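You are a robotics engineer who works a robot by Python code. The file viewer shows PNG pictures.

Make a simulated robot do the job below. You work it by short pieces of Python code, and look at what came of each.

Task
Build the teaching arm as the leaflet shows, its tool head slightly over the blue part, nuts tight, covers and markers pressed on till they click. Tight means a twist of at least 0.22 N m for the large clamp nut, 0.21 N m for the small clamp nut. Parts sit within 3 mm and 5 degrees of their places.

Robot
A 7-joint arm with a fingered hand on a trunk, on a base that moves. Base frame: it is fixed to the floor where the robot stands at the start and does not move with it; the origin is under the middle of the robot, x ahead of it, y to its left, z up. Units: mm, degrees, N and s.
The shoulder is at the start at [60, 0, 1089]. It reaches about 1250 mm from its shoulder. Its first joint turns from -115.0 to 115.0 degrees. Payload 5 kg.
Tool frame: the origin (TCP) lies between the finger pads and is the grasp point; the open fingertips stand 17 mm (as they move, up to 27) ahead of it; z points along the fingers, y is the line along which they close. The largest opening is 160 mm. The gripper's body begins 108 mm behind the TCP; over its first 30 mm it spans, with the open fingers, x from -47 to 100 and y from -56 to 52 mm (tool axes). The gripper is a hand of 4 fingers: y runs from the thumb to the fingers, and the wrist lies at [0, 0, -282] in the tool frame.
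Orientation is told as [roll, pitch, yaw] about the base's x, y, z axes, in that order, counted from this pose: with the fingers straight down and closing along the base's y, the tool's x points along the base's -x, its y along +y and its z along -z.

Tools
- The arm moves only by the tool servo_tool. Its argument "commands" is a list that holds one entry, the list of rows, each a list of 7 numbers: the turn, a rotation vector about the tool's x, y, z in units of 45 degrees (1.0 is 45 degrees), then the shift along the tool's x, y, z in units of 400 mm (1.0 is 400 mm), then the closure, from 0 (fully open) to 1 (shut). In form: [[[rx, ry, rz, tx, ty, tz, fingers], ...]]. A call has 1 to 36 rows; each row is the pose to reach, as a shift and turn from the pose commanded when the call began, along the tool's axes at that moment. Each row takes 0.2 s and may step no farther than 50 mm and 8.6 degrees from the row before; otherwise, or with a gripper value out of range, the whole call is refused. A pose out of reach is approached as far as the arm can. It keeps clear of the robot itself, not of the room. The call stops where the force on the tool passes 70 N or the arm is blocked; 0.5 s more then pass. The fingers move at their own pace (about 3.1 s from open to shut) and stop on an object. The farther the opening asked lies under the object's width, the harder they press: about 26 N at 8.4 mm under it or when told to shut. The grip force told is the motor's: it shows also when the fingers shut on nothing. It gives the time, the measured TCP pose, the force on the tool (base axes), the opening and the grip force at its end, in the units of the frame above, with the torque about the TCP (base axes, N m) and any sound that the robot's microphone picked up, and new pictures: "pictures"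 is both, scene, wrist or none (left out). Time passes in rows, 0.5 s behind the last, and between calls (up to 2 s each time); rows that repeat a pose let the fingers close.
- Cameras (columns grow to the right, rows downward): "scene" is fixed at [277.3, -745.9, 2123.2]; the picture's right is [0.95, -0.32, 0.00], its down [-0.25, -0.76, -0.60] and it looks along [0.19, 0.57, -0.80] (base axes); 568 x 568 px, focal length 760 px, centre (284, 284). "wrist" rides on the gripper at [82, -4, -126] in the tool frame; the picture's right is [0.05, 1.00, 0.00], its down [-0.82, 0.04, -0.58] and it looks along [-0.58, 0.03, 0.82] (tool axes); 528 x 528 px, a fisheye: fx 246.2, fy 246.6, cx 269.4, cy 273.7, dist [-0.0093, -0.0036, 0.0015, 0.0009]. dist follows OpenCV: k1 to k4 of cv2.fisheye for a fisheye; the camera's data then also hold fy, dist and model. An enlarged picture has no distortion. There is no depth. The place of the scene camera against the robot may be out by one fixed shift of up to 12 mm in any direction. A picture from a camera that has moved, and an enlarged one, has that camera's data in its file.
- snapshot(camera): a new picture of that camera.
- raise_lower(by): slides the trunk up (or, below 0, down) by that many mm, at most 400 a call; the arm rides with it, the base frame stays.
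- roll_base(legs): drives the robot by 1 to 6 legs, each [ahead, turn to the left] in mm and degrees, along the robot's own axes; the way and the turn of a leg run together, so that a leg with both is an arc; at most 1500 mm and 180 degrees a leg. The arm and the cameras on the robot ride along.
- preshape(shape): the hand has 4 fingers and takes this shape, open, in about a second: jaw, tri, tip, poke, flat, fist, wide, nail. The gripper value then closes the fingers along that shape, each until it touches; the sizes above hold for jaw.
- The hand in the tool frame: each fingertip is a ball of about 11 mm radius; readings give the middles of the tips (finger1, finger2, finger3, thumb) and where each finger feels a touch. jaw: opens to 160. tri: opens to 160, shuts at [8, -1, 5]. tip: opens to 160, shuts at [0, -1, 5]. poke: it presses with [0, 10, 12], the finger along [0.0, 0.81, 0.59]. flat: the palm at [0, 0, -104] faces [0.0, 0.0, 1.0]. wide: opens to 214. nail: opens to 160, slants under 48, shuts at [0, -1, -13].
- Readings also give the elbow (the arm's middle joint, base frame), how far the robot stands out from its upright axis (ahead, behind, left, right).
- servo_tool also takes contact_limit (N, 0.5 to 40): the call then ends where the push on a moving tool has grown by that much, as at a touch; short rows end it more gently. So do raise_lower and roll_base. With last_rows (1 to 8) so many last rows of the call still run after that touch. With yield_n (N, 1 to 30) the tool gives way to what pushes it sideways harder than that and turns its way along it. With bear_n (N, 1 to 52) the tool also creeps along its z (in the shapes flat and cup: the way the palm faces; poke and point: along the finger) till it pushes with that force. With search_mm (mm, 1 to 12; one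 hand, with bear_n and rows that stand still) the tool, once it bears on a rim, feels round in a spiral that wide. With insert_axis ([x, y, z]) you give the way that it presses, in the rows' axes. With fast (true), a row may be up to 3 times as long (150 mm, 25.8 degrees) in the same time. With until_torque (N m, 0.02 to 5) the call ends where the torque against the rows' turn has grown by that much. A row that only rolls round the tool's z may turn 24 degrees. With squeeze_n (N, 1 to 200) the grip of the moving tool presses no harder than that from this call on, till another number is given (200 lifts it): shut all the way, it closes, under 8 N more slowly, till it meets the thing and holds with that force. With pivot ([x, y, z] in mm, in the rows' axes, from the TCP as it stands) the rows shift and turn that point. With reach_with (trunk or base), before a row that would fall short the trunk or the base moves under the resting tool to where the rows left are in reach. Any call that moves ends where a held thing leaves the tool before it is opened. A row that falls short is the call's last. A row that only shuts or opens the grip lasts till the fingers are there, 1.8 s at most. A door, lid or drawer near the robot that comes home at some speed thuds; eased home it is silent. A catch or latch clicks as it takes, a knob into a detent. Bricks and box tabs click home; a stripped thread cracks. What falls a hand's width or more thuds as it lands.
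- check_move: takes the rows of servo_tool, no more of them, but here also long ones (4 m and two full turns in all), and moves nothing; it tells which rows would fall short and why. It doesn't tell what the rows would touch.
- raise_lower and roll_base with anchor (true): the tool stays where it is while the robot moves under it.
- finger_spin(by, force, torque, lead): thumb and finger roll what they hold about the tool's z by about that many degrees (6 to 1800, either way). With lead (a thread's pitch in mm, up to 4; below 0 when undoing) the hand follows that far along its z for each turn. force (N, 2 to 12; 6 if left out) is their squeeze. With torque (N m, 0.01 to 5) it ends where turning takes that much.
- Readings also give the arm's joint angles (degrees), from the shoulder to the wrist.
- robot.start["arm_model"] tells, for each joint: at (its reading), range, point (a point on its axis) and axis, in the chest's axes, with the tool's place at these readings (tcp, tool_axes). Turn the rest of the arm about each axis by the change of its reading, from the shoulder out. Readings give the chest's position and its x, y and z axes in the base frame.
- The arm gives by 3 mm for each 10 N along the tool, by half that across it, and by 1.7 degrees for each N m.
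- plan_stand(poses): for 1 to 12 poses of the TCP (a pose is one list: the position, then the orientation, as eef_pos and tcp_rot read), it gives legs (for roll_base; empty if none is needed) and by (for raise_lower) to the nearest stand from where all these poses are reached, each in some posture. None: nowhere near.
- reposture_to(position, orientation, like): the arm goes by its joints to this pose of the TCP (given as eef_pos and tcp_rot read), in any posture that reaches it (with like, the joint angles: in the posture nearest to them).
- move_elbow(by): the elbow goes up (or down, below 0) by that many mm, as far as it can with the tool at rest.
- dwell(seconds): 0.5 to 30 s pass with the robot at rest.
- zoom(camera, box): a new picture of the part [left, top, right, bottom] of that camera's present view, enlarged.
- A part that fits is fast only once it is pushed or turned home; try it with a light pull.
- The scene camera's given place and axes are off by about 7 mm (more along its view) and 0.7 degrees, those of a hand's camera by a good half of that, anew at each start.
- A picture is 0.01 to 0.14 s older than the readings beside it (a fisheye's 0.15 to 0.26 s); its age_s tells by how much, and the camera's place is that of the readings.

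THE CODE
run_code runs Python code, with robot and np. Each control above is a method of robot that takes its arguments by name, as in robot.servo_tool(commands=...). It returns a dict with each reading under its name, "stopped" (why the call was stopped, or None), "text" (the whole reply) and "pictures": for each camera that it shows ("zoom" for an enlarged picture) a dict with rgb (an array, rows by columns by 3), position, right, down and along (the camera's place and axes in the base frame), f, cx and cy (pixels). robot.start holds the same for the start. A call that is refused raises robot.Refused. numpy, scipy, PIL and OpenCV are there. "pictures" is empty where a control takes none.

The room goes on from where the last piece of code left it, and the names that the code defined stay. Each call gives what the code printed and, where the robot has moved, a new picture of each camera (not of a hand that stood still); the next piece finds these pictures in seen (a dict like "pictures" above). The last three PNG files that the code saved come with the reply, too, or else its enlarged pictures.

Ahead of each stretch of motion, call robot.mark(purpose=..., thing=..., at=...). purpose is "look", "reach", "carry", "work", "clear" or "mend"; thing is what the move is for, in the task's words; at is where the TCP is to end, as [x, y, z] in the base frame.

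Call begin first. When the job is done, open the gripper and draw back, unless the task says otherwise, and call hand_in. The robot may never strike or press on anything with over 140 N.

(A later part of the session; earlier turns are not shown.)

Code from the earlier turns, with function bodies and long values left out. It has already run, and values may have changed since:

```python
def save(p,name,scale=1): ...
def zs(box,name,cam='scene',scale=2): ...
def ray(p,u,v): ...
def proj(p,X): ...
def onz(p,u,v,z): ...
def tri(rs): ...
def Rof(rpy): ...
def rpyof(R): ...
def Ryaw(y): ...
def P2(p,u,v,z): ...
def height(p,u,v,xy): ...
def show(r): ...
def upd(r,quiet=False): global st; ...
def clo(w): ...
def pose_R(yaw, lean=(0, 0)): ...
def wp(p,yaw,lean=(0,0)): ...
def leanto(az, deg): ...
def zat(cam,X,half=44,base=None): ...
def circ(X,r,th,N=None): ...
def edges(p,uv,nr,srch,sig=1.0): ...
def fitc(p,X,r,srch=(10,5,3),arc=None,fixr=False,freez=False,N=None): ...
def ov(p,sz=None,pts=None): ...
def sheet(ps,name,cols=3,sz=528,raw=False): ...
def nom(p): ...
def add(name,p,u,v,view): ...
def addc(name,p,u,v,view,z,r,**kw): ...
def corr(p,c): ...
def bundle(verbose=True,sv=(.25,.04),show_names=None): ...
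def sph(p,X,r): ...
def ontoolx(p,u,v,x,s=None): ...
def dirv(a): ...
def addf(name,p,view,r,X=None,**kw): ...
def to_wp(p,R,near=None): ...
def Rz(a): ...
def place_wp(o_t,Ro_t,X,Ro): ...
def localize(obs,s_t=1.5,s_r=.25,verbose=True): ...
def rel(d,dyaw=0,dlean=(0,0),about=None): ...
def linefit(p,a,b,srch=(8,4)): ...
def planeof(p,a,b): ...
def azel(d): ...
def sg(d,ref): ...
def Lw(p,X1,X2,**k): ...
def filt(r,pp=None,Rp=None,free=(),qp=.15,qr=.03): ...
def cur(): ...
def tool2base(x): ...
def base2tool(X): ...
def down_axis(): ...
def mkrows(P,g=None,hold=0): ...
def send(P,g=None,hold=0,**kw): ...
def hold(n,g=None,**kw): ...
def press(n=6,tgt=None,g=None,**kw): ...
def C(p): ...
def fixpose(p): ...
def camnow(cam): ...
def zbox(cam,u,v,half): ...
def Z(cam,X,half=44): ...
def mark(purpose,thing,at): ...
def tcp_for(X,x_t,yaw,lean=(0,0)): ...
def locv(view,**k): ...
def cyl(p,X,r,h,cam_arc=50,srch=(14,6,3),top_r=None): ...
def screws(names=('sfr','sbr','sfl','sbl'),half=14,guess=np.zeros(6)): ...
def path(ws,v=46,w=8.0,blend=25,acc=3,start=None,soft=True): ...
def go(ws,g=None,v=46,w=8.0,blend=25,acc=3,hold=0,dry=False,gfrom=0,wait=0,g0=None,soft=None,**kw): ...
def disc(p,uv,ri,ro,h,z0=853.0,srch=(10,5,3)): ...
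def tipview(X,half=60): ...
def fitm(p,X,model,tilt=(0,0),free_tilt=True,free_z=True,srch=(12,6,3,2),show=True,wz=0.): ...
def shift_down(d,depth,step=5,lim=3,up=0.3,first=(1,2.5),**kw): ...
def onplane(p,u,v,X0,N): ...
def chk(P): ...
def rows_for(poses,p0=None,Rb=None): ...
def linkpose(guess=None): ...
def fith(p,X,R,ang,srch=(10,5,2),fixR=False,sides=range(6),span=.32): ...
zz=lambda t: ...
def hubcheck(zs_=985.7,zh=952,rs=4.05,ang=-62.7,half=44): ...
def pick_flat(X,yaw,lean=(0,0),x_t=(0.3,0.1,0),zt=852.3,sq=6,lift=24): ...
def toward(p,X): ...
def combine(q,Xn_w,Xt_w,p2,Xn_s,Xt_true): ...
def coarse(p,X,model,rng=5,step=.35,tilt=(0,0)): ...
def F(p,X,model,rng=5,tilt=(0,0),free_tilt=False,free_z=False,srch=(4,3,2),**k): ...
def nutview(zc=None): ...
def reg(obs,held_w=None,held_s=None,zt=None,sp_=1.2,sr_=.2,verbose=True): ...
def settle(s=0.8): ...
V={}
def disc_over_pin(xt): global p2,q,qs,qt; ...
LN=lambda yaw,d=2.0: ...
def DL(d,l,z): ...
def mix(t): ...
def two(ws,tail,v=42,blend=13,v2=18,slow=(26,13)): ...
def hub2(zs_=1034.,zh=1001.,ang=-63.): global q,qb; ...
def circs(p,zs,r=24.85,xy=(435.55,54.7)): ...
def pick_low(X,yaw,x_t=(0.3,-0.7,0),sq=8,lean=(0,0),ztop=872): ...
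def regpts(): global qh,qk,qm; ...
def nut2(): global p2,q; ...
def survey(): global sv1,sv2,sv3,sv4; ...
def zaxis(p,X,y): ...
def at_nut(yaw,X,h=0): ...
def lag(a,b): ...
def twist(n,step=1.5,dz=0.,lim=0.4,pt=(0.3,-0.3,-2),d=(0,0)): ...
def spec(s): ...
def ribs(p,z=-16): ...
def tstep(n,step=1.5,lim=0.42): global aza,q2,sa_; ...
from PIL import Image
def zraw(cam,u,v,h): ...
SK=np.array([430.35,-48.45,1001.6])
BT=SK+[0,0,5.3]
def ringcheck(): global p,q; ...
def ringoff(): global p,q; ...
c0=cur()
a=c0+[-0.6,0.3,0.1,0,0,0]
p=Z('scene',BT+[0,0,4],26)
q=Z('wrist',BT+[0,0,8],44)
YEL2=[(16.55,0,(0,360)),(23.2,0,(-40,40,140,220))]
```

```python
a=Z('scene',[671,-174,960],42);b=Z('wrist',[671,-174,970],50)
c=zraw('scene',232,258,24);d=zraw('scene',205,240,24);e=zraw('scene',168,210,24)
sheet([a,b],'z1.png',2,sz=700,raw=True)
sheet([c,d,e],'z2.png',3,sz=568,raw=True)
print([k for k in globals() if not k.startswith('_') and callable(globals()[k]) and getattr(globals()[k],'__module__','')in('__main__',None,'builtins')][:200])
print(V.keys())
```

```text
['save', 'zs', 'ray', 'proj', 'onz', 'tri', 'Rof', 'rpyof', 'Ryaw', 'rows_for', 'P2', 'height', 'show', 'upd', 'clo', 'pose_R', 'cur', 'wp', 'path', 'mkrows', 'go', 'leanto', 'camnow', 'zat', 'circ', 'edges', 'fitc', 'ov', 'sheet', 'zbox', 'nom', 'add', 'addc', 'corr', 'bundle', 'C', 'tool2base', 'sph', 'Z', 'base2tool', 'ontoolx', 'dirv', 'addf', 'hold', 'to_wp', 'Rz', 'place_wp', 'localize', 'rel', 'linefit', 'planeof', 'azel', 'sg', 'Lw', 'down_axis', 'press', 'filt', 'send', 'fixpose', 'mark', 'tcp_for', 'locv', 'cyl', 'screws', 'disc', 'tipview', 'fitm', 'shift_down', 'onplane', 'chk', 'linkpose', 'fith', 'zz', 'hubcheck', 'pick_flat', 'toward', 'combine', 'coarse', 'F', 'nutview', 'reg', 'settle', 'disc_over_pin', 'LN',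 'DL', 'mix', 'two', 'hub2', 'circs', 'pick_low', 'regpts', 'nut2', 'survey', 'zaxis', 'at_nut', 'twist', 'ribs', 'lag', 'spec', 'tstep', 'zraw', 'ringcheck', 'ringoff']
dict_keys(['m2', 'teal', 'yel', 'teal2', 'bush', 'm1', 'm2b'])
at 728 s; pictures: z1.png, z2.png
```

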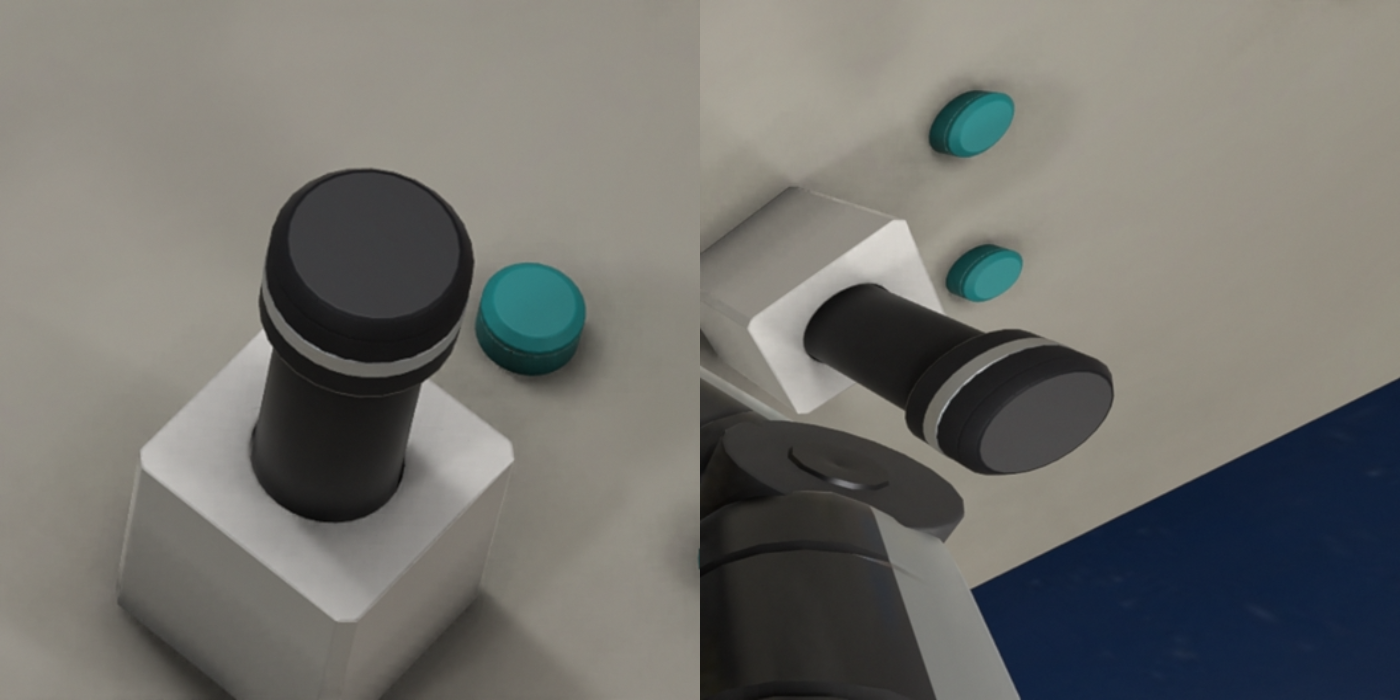

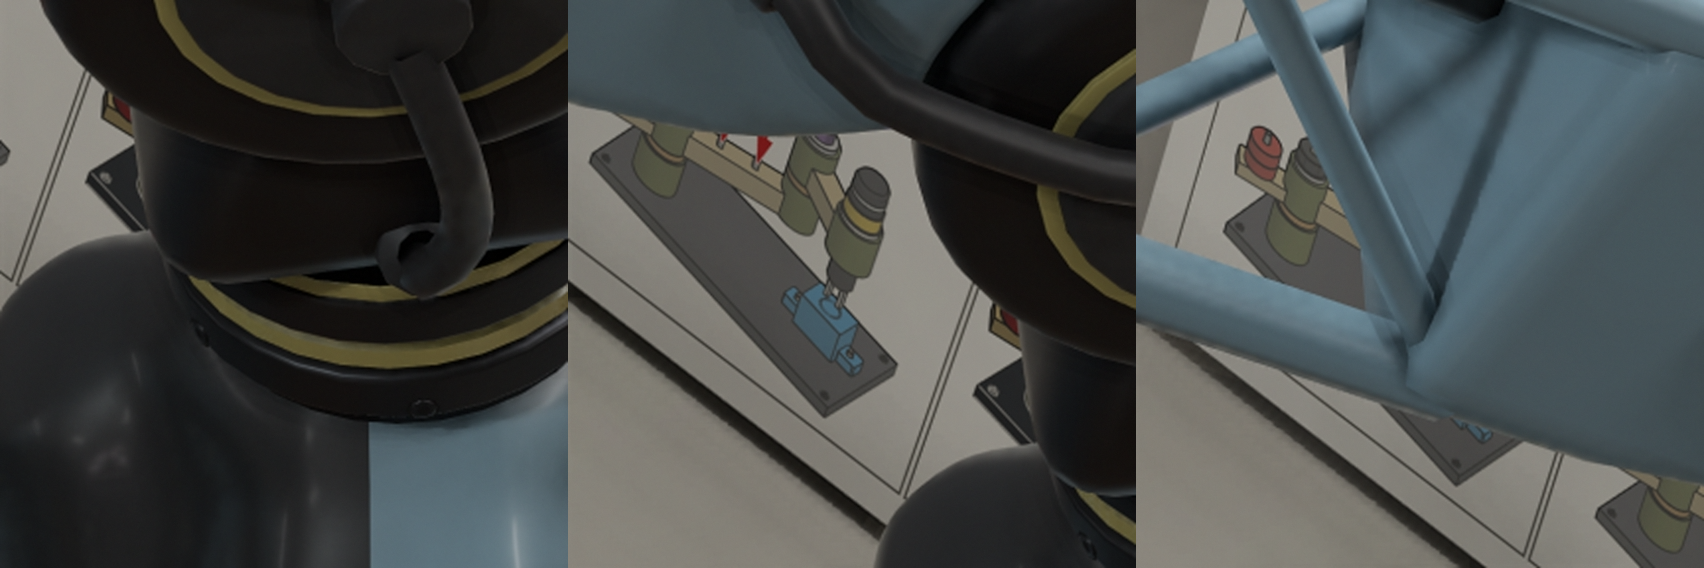

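```python
a=Z('scene',[671,-174,985],26);b=Z('wrist',[671,-174,985],32)
A=fitc(a,[671,-174,1003],17,srch=(16,8,4,2));B=fitc(b,[671,-174,1003],17,srch=(24,12,6,3))
print(A,B)
sheet([a,b],'z1.png',2,sz=700)
```

```text
(array([ 671. , -174.4, 1003. ]), np.float64(17.749375290654722), np.float64(0.8833333333333333)) (array([ 671.1, -170.2, 1003. ]), np.float64(17.37181297071204), np.float64(0.9))
at 728 s; pictures: z1.png
```

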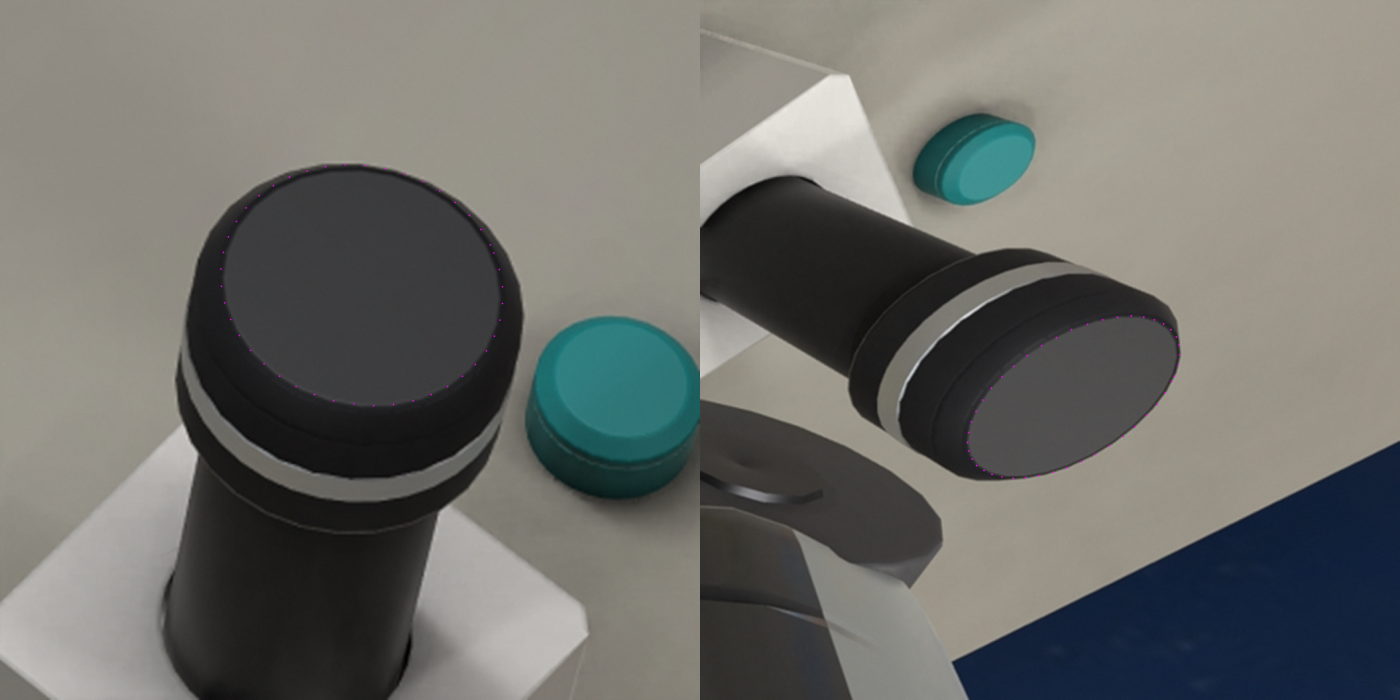

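```python
TH=np.array([671.3,-173,1002])
e=tcp_for([TH[0],TH[1],1027],(11,0,0),-110)
mark('reach','tool head',e-[0,0,34,0,0,0])
r=go([e+[-25,10,26,0,0,0],e],g=clo(62),blend=14)
settle(.5)
q=Z('wrist',TH,60)
Xh=F(q,TH+[0,0,1.7],[(17.4,0,(0,360))],rng=6,free_z=True,free_tilt=True)[0]
p=Z('scene',TH,30)
sheet([q,p],'z1.png',2)
c=zraw('scene',232,258,24);d=zraw('scene',205,240,24);e_=zraw('scene',168,210,24)
sheet([c,d,e_],'z2.png',3,sz=568,raw=True)
```

```text
t 730.2 pos [666.1, -183.5, 1027.3] rot [0.1, 0.2, -110.1] F [0.3, 0.8, -0.8] T [0.04, -0.03, 0.05] w 61.2 gf 0.1 stopped None
    fingertips: [[30.4, 41.1, 6.7], [0.3, 40.7, 6.0], [-30.5, 124.5, -14.4], [-0.1, -43.1, 3.9]]
    joint angles: [9.8, 27.7, -8.2, 93.7, 4.7, 58.7, 0.7]
    joints allow a turn about the tool's z of: [210.0, -220.0]
   est [ 667.02 -183.4  1027.12] innov [-1.44 -0.16  0.3 ] [ 0.15 -0.16 -0.1 ]
   est [ 666.7  -183.43 1027.21] innov [-1.12 -0.1   0.28] [ 0.12 -0.12 -0.08]
  fit [ 673.93 -172.32 1002.39] tilt [-4.58  0.63] q 0.96 tool [12.88  2.97 24.84]
at 731 s; pictures: scene, wrist, z1.png, z2.png
```

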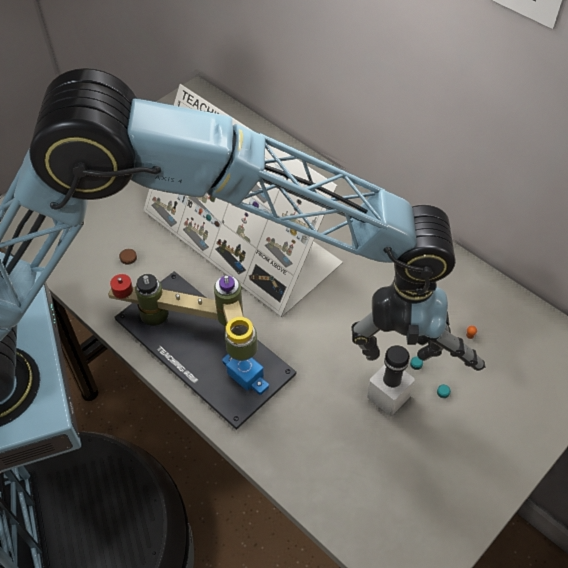

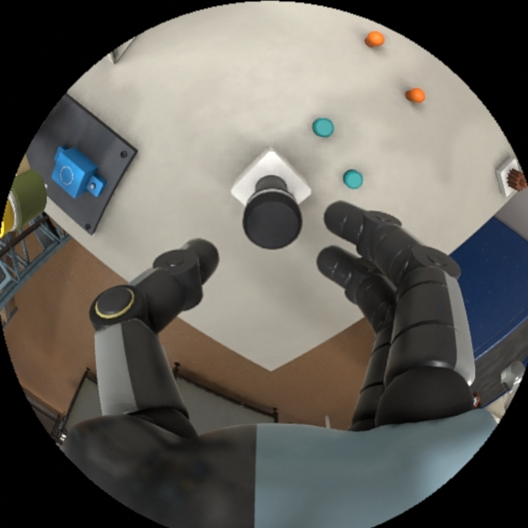

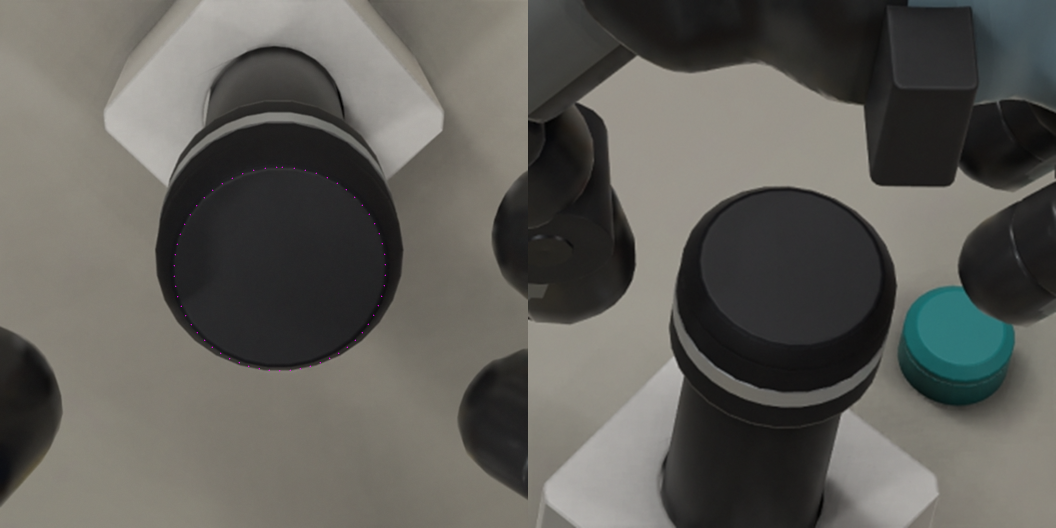

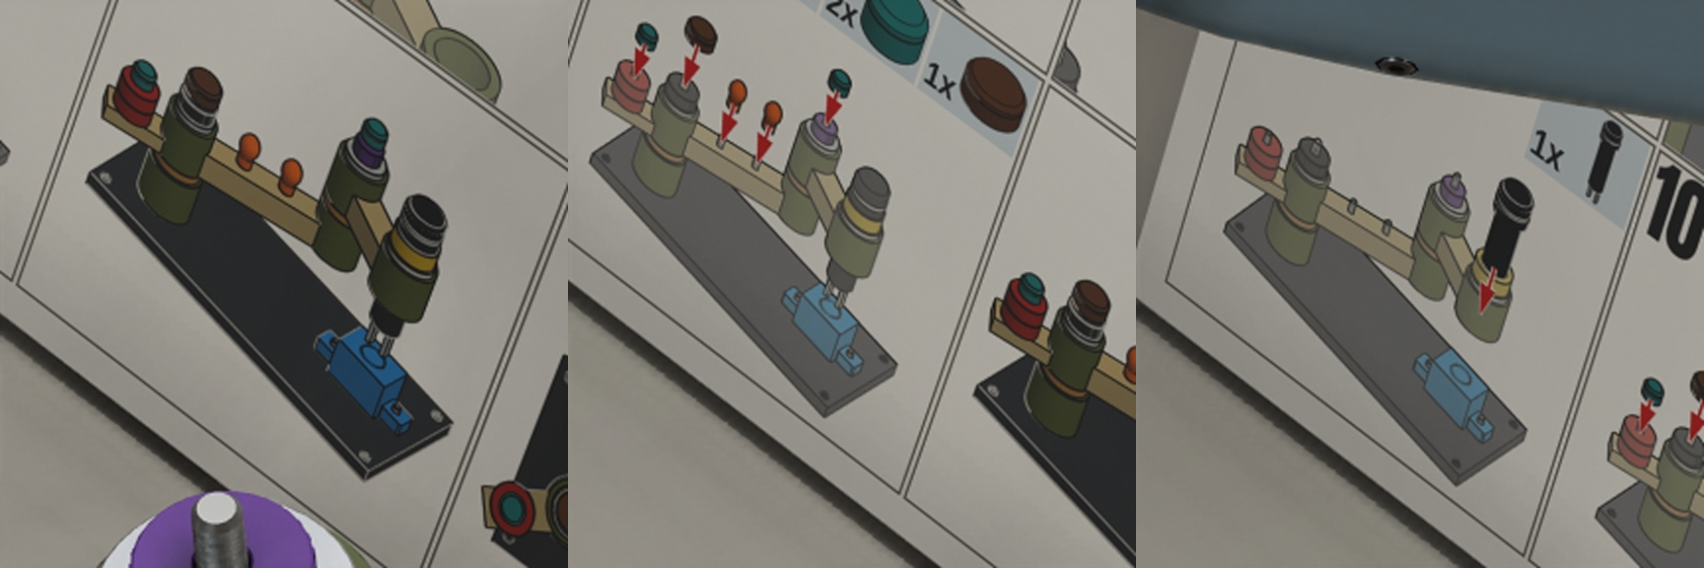

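```python
c=zraw('scene',240,263,7);d=zraw('scene',204,241,7);e_=zraw('scene',183,200,7)
def enh(p,g=1.0):
    im=p['rgb'].astype(float);lo,hi=np.percentile(im,[.5,99.5]);return np.clip((im-lo)/(hi-lo),0,1)**g*255
sheet([enh(x,.8).astype(np.uint8) for x in (c,d,e_)],'z2.png',3,sz=568)
print(c['f'],c['cx'],c['cy'])
q=Z('wrist',TH,44)
Xh=fitm(q,[673.9,-172,1003],[(17.4,0,(-110,110))],free_tilt=False,free_z=True,srch=(6,3,2))[0]
print(fitc(q,Xh-[0,0,5],21.5,arc=(-50,10,130,190),srch=(10,5,3)))
sheet([q],'z1.png',1,sz=700)
```

```text
12155.4 988.0 620.0
  fit [ 673.95 -172.25 1001.68] tilt [0. 0.] q 1.0 tool [12.94  2.96 25.55]
(array([ 673.8, -172.7,  996.7]), np.float64(20.949278642656633), np.float64(0.8409090909090909))
at 731 s; pictures: z2.png, z1.png
```

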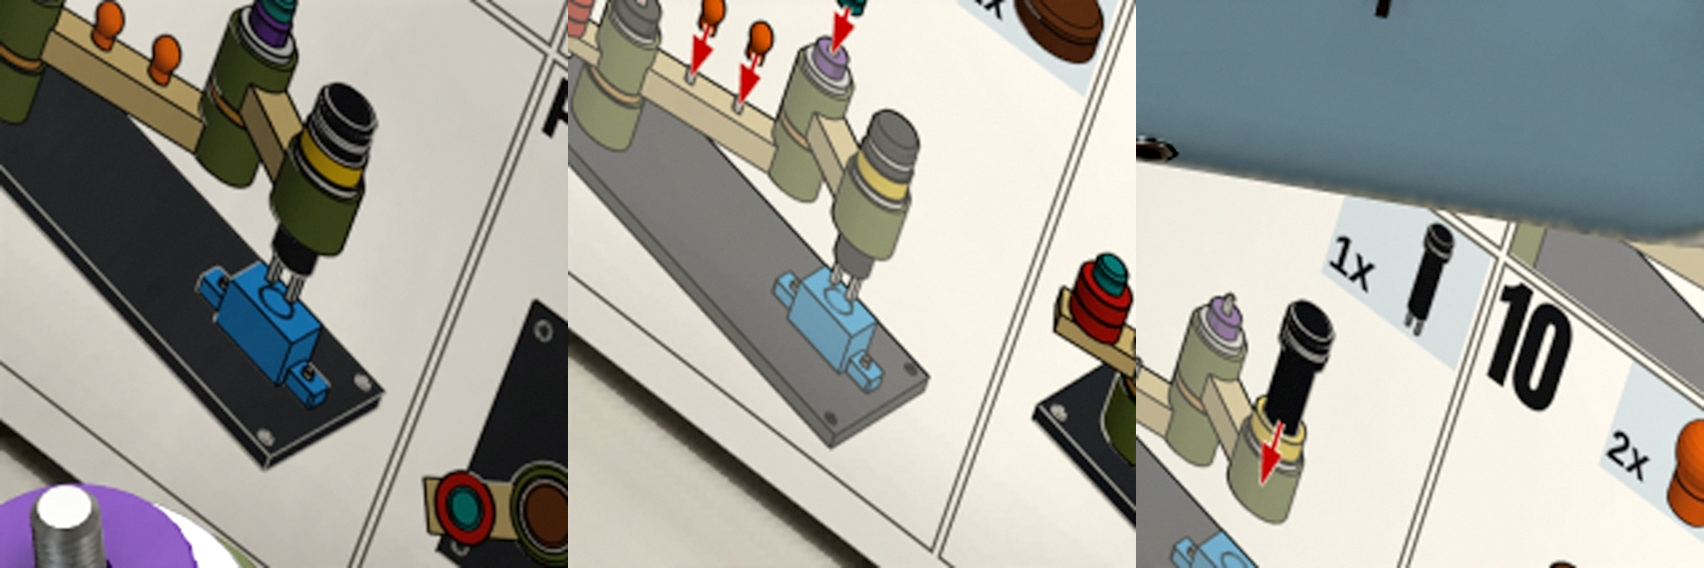

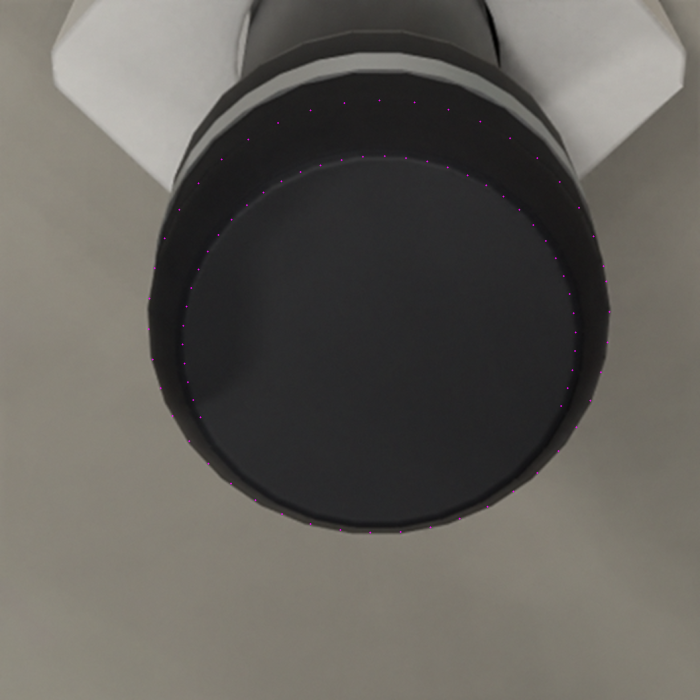

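```python
e=tcp_for([Xh[0],Xh[1],Xh[2]],(8.8,0.3,-11),-110)
print(e)
mark('reach','tool head',e)
r=go([e+[0,0,14,0,0,0],e],g=clo(54),v=6,acc=1,blend=3,contact_limit=4)
if not r['stopped']:
    r=hold(2,1,squeeze_n=16)
q=Z('wrist',tool2base([8,0,-5]),70);Xh=F(q,tool2base([8.8,0,-11]),[(17.4,0,(-110,110))],rng=5,free_z=True)[0]
p=Z('scene',[671,-174,960],44)
sheet([q,p],'z1.png',2)
```

```text
[ 670.7 -180.4  990.7 -110.     0.     0. ]
t 732.5 pos [671.4, -180.7, 990.4] rot [0.1, -0.4, -110.1] F [-0.5, -0.6, -0.2] T [-0.01, -0.02, -0.01] w 53.4 gf 0.1 stopped None
    fingertips: [[28.4, 38.4, 5.7], [-0.1, 37.0, 5.7], [-30.6, 122.8, -12.9], [0.2, -38.6, 3.9]]
    joint angles: [9.4, 30.1, -8.2, 95.0, 4.6, 55.2, 1.3]
    joints allow a turn about the tool's z of: [210.0, -220.0]
   est [ 670.84 -180.49  990.61] innov [ 0.75 -0.28 -0.28] [-0.41  0.04 -0.1 ]
t 734.1 pos [669.8, -180.4, 991.3] rot [0.1, -0.4, -110.1] F [-0.3, -0.2, 0.8] T [0.02, 0.0, -0.01] w 31.5 gf 10.7 stopped None
    mean force: [-0.04, 0.09, 0.2]
    fingertips: [[30.2, 19.3, 7.2], [0.5, 28.7, 6.2], [-31.0, 121.5, -11.1], [1.0, -32.1, 5.8]]
    touch: [[24.7, 13.2, 7.8], -, -, [2.8, -21.7, 3.8]]
    joint angles: [9.4, 30.0, -8.2, 95.0, 4.6, 55.2, 1.3]
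    joints allow a turn about the tool's z of: [210.0, -220.0]
  fit [ 674.4  -171.84 1001.87] tilt [0. 0.] q 1.0 tool [  9.33   0.39 -11.28]
at 734 s; pictures: scene, wrist, z1.png
```

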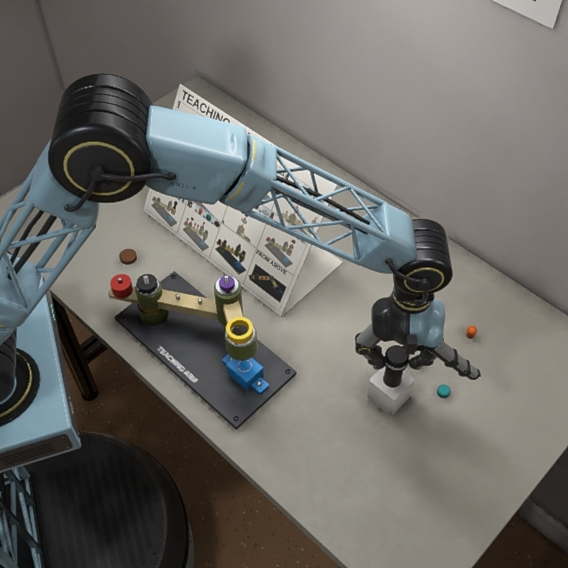

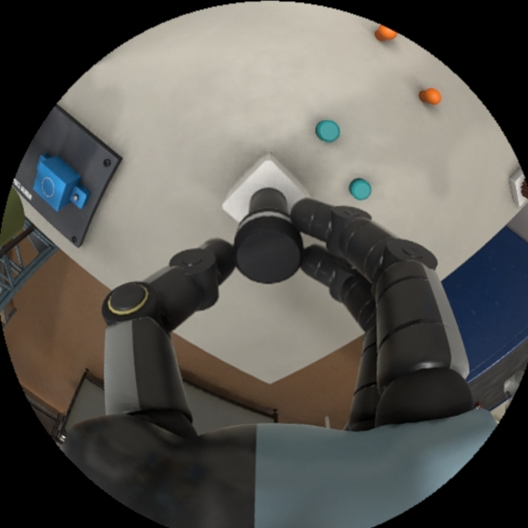

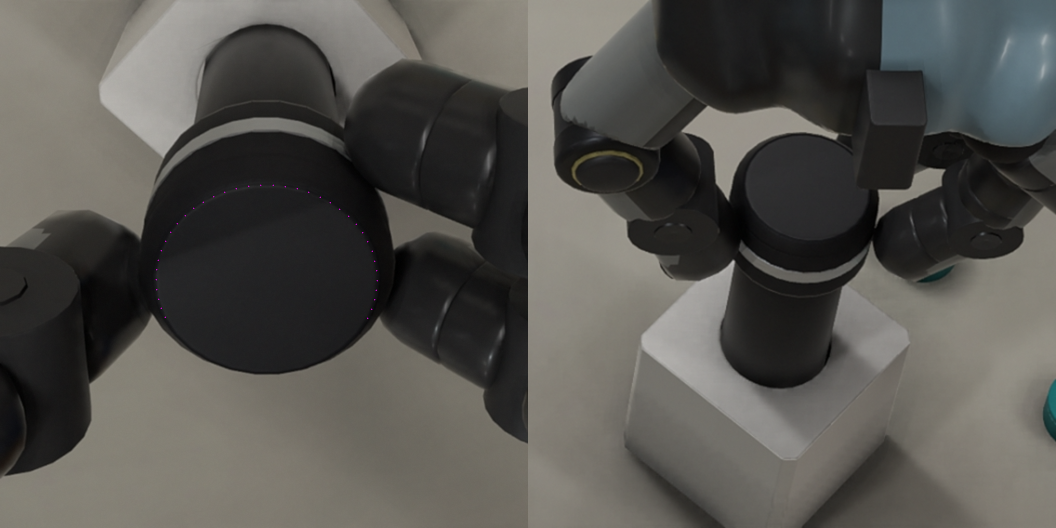

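```python
c=cur()
mark('carry','tool head',c+[0,0,90,0,0,0])
r=send([c+[0,0,z,0,0,0] for z in (0,0,1,3,6,10,15)],1,squeeze_n=20)
q=Z('wrist',tool2base([8,0,-5]),70);Xh=F(q,tool2base([8.8,0,-11]),[(17.4,0,(-110,110))],rng=5,free_z=True)[0]
p2=Z('scene',[671,-174,960],44)
sheet([q,p,p2],'z1.png',3)
```

```text
t 736.0 pos [671.5, -182.0, 1008.2] rot [0.1, -0.4, -110.1] F [0.5, -0.1, -1.6] T [-0.02, 0.02, 0.01] w 30.3 gf 20.0 stopped None
    fingertips: [[30.0, 20.5, 6.4], [0.4, 27.9, 6.0], [-29.7, 95.6, 4.4], [-0.1, -28.9, 4.3]]
    touch: [[25.2, 13.8, 6.0], [2.9, 19.9, 5.7], -, [3.5, -19.2, 4.0]]
    joint angles: [9.4, 29.2, -8.3, 94.0, 4.4, 57.0, 1.3]
    joints allow a turn about the tool's z of: [210.0, -220.0]
   est [ 670.98 -180.82 1006.2 ] innov [ 0.66 -1.51  2.59] [-0.33  0.03 -0.08]
  fit [ 675.47 -172.21 1018.37] tilt [0. 0.] q 1.0 tool [  9.6    1.27 -12.2 ]
at 736 s; pictures: scene, wrist, z1.png
```

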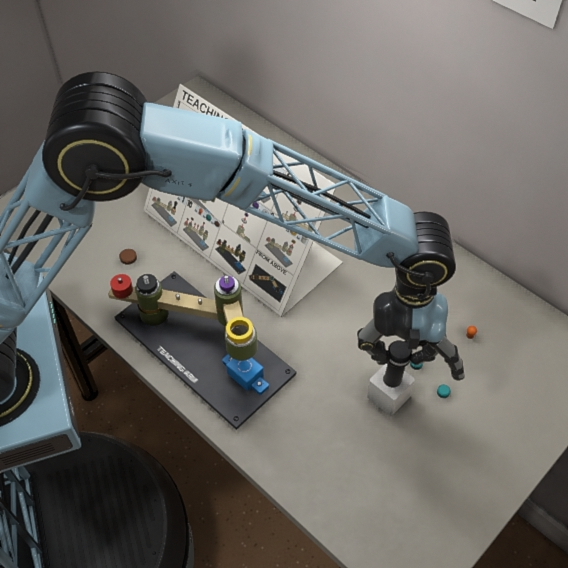

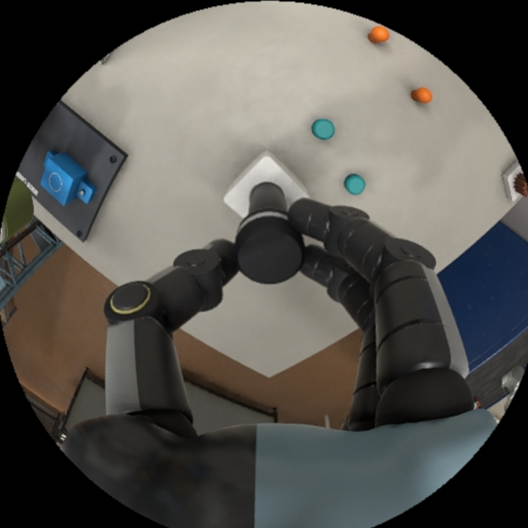

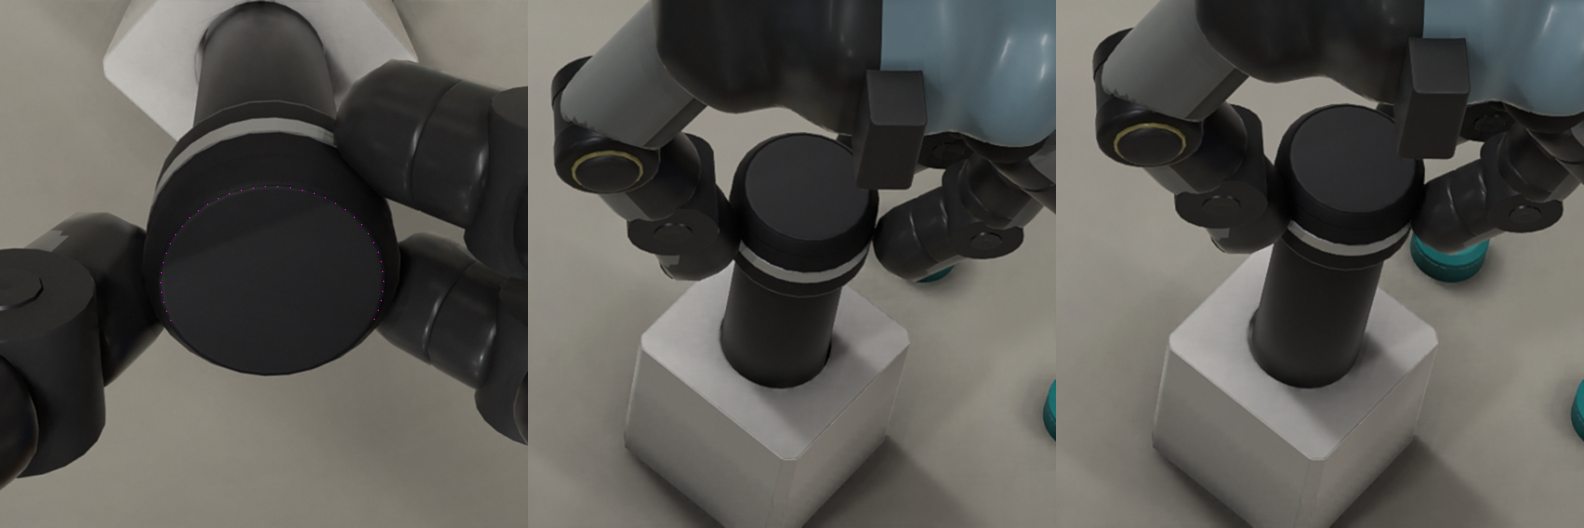

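```python
c=cur()
r=send([c+[-.8,0,z,0,0,0] for z in (4,12,24,38,54,72,88,98,102)],1)
p=Z('scene',tool2base([9,1,115]),22);p2=Z('scene',tool2base([9,1,80]),54)
q=Z('wrist',tool2base([9,1,100]),50)
sheet([q,p,p2],'z1.png',3)
```

```text
t 738.2 pos [669.8, -181.8, 1108.8] rot [0.1, -0.4, -110.1] F [-0.2, -0.7, -1.9] T [-0.01, -0.01, -0.01] w 30.4 gf 19.6 stopped None
    fingertips: [[30.0, 20.5, 6.4], [0.4, 27.9, 6.0], [-29.7, 95.6, 4.4], [-0.1, -28.9, 4.3]]
    touch: [[24.6, 13.7, 5.4], [2.5, 20.0, 5.6], -, [3.1, -18.4, 4.2]]
    joint angles: [9.1, 24.6, -8.7, 87.8, 3.5, 67.7, 2.0]
    joints allow a turn about the tool's z of: [210.0, -220.0]
   est [ 670.09 -181.05 1108.34] innov [-0.38 -0.98  0.6 ] [-0.27  0.03 -0.07]
at 738 s; pictures: scene, wrist, z1.png
```

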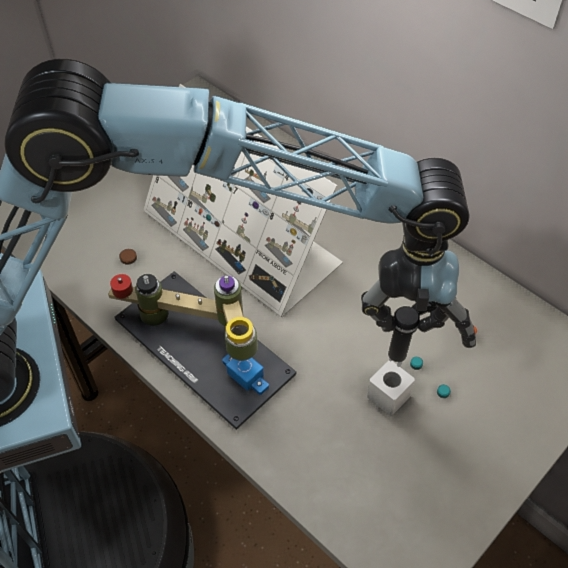

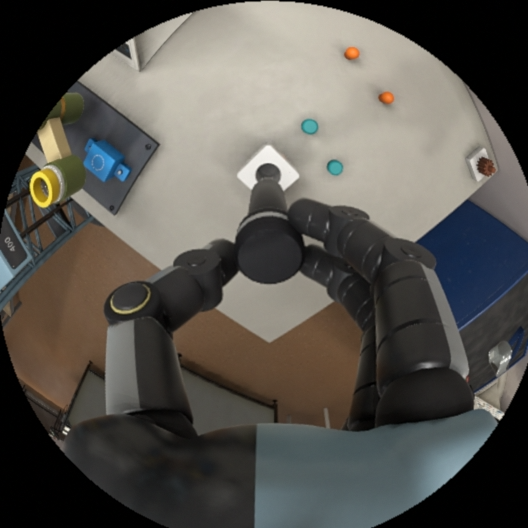

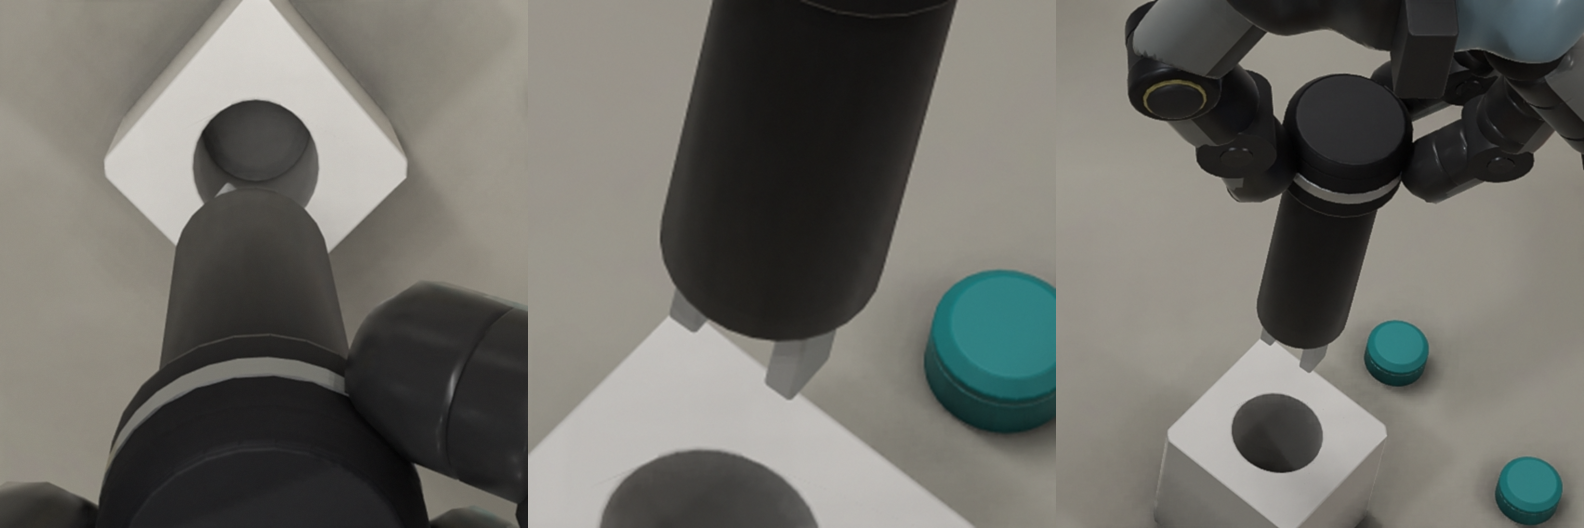

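```python
print(p['rgb'].shape)
k=p['rgb'].shape[0]/528
zt=1119-146
A=onz(p,169*k,331*k,zt);B=onz(p,263*k,399*k,zt);print(A,B,np.degrees(np.arctan2(*(A-B)[[1,0]])),np.linalg.norm(A-B))
A2=onz(p,142*k,315*k,zt);B2=onz(p,237*k,381*k,zt);print(A2,B2,np.degrees(np.arctan2(*(A2-B2)[[1,0]])),np.linalg.norm(A2-B2))
print('plate',np.degrees(np.arctan2(157.8+131.4,239.6-388.6)))
Image.fromarray(enh(p,.7).astype(np.uint8)).resize((1136,1136),Image.BICUBIC).save('z1.png')
```

```text
(568, 568, 3)
[ 664.5 -168.7  973. ] [ 672.7 -183.5  973. ] 118.88301790268227 16.953976100210838
[ 661.9 -164.9  973. ] [ 670.4 -179.6  973. ] 120.1214423793834 16.90770481262797
plate 117.25817499300443
at 738 s; pictures: z1.png
```

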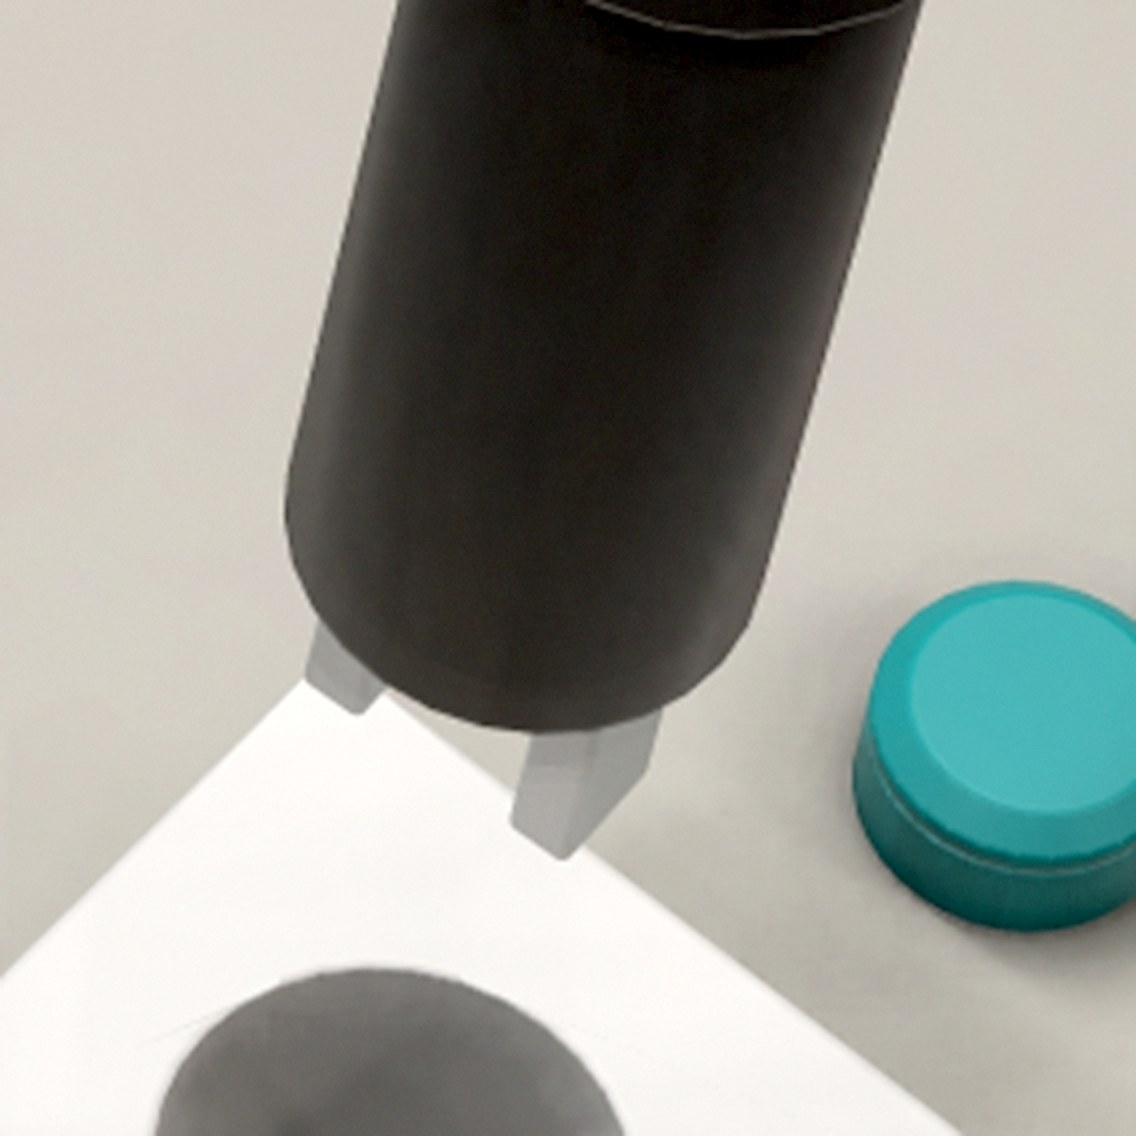

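```python
def rayof(p,X): o=np.array(p['position'],float);d=np.array(X)-o;return o,d/np.linalg.norm(d)
def headpose(rs=15.9,L=124,show=True):
    global hs1,hs2,hw1,hw2
    T0=tool2base([9.6,1.3,-12.2]);B0=tool2base([9.6,1.3,-12.2+L])
    hs1=Z('scene',T0,18);hs2=Z('scene',B0+[0,0,6],18);hw1=Z('wrist',T0,54);hw2=Z('wrist',B0+[0,0,4],26)
    Ts=F(hs1,T0,[(17.5,0,(-120,100))],rng=5)[0]
    Tw=F(hw1,T0,[(17.4,0,(-110,110))],rng=3,free_z=True)[0]
    Bs=F(hs2,B0,[(rs,0,(-85,85))],rng=6)[0]
    Bw=F(hw2,B0,[(rs,0,(-70,70))],rng=5)[0]
    T,eT=tri([rayof(hs1,Ts),rayof(hw1,Tw)]);B,eB=tri([rayof(hs2,Bs),rayof(hw2,Bw)])
    d=T-B
    with np.printoptions(precision=2): print('T',T,eT,'B',B,eB,'d',d,'tilt deg',np.degrees(d[:2]/d[2]))
    return Ts,Tw,Bs,Bw
Ts,Tw,Bs,Bw=headpose()
az=np.degrees(np.arctan2(*(hs2['position']-Bs)[[1,0]]))
print(fitc(hs2,Bs,15.9,arc=(az-88,az+88),srch=(4,2)))
sheet([hs1,hs2,hw1,hw2],'z1.png',2)
```

```text
fit [ 671.94 -175.3  1120.51] tilt [0. 0.] q 1.0 tool [  5.99  -0.23 -12.19]
  fit [ 674.61 -172.42 1120.51] tilt [0. 0.] q 1.0 tool [  9.61   1.3  -12.21]
  fit [ 672.33 -171.19  996.51] tilt [0. 0.] q 1.0 tool [ 10.38  -1.37 111.8 ]
  fit [ 672.25 -172.36  996.51] tilt [0. 0.] q 0.65 tool [  9.25  -1.04 111.8 ]
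T [ 673.61 -173.85 1117.67] [0.6, 0.6] B [ 672.14 -171.9   997.65] [0.3, 0.3] d [  1.46  -1.95 120.02] tilt deg [ 0.7  -0.93]
(array([ 672.3, -171.2,  996.5]), np.float64(15.924905405133845), np.float64(1.0))
at 738 s; pictures: z1.png
```

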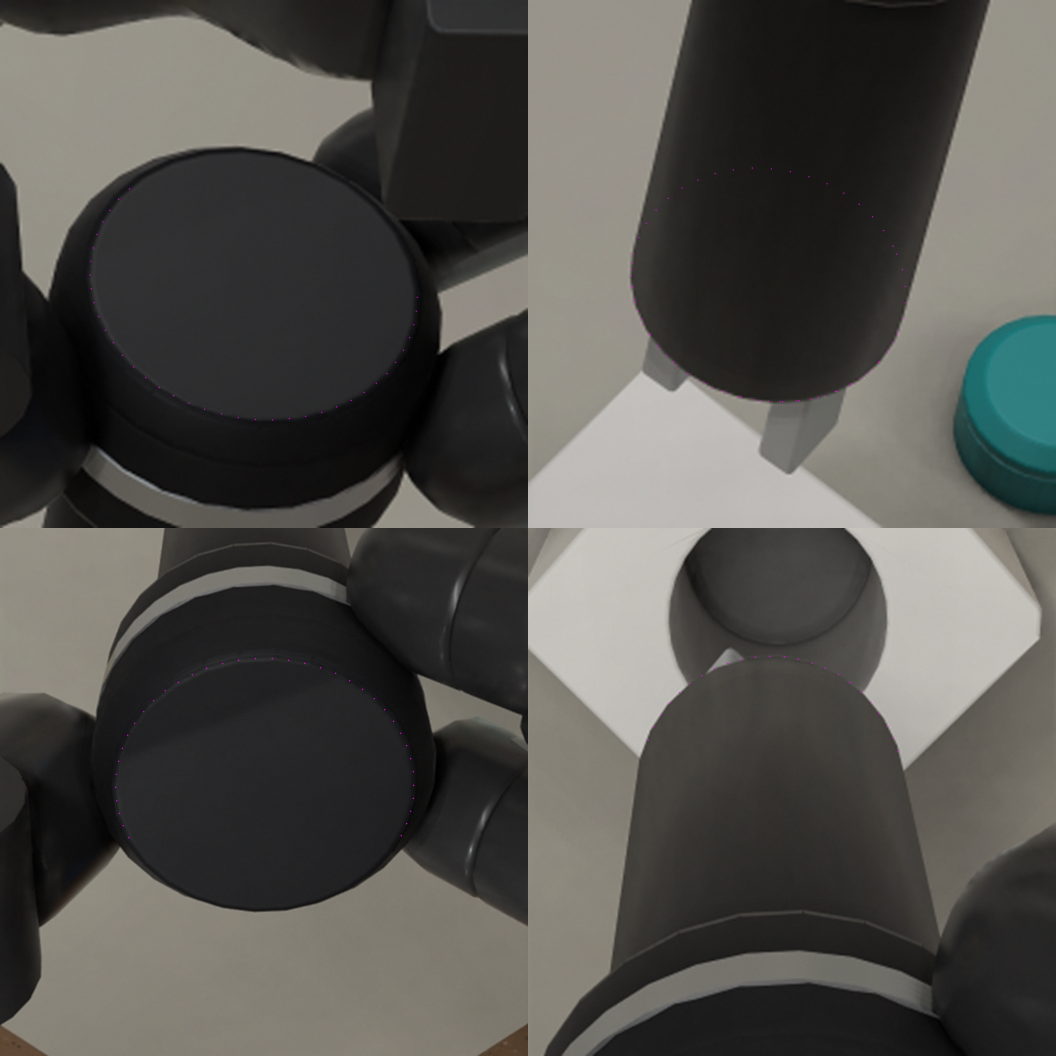

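```python
RG=np.array([429.05,-47.35,1021.9])
c=cur();Bt=base2tool([672.25,-171.9,997.5]);print(Bt)
a=rel([0,0,0],-2.2,(-0.7,-0.8))
e=tcp_for(RG+[0,0,7+1.5],Bt,a[3],a[4:]);print(e)
mark('carry','tool head',e)
h=e+[0,0,31,0,0,0]
r=go([h+[130,-66,2,1,0,0],h+[12,-6,9,0,0,0],h],g=1,v=40,acc=5,blend=16)
pp=Z('scene',RG+[0,0,20],30)
Bs=F(pp,tool2base(Bt),[(15.9,0,(-85,85))],rng=5)[0]
print('expected',tool2base(Bt))
if np.linalg.norm(Bs[:2]-RG[:2])<3.8:
    r=send([e+[0,0,z,0,0,0] for z in (27,22,17,12,7,3,0)],1,contact_limit=2.5)
    settle(.9)
p=Z('scene',RG+[0,0,0],22);q=Z('wrist',RG+[0,0,0],30)
sheet([pp,p,q],'z1.png',3)
```

```text
[  9.7  -1.2 110.8]
[ 425.   -55.  1141.3 -112.2   -0.9   -0.8]
t 741.2 pos [424.6, -57.1, 1171.7] rot [0.8, -0.4, -112.3] F [0.0, 0.9, -0.3] T [-0.04, -0.03, 0.01] w 30.4 gf 19.9 stopped None
    fingertips: [[30.0, 20.5, 6.4], [0.4, 27.9, 6.0], [-31.0, 95.0, 3.4], [-0.1, -28.9, 4.3]]
    touch: [[25.1, 14.2, 5.9], [3.0, 19.9, 6.8], -, [2.5, -19.1, 4.5]]
    joint angles: [1.8, -7.5, -5.2, 119.8, -1.4, 67.0, 16.1]
    joints allow a turn about the tool's z of: [160.0, -190.0]
   est [ 424.86  -55.81 1172.07] innov [-0.42 -2.08 -0.6 ] [ 0.23  0.17 -0.05]
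  fit [ 428.5   -47.38 1061.18] tilt [0. 0.] q 1.0 tool [ 10.17  -1.74 110.79]
expected [ 428.8  -48.  1061.2]
t 743.0 pos [424.2, -55.3, 1140.8] rot [1.2, -0.4, -112.2] F [-0.4, 0.9, -1.4] T [-0.01, -0.03, -0.01] w 30.4 gf 19.4 stopped None
    fingertips: [[30.0, 20.5, 6.4], [0.4, 27.9, 6.0], [-31.0, 95.0, 3.4], [-0.1, -28.9, 4.3]]
    touch: [[24.5, 13.1, 6.4], [3.9, 19.4, 6.0], -, [3.2, -19.8, 3.9]]
    joint angles: [1.8, -6.5, -5.1, 123.0, -1.5, 62.4, 16.3]
    joints allow a turn about the tool's z of: [160.0, -190.0]
   est [ 424.78  -55.11 1141.15] innov [-0.82 -0.28 -0.5 ] [ 0.08 -0.2   0.05]
   est [ 424.64  -55.13 1141.09] innov [-0.58 -0.09 -0.25] [ 0.06 -0.16 -0.06]
at 744 s; pictures: scene, wrist, z1.png
```

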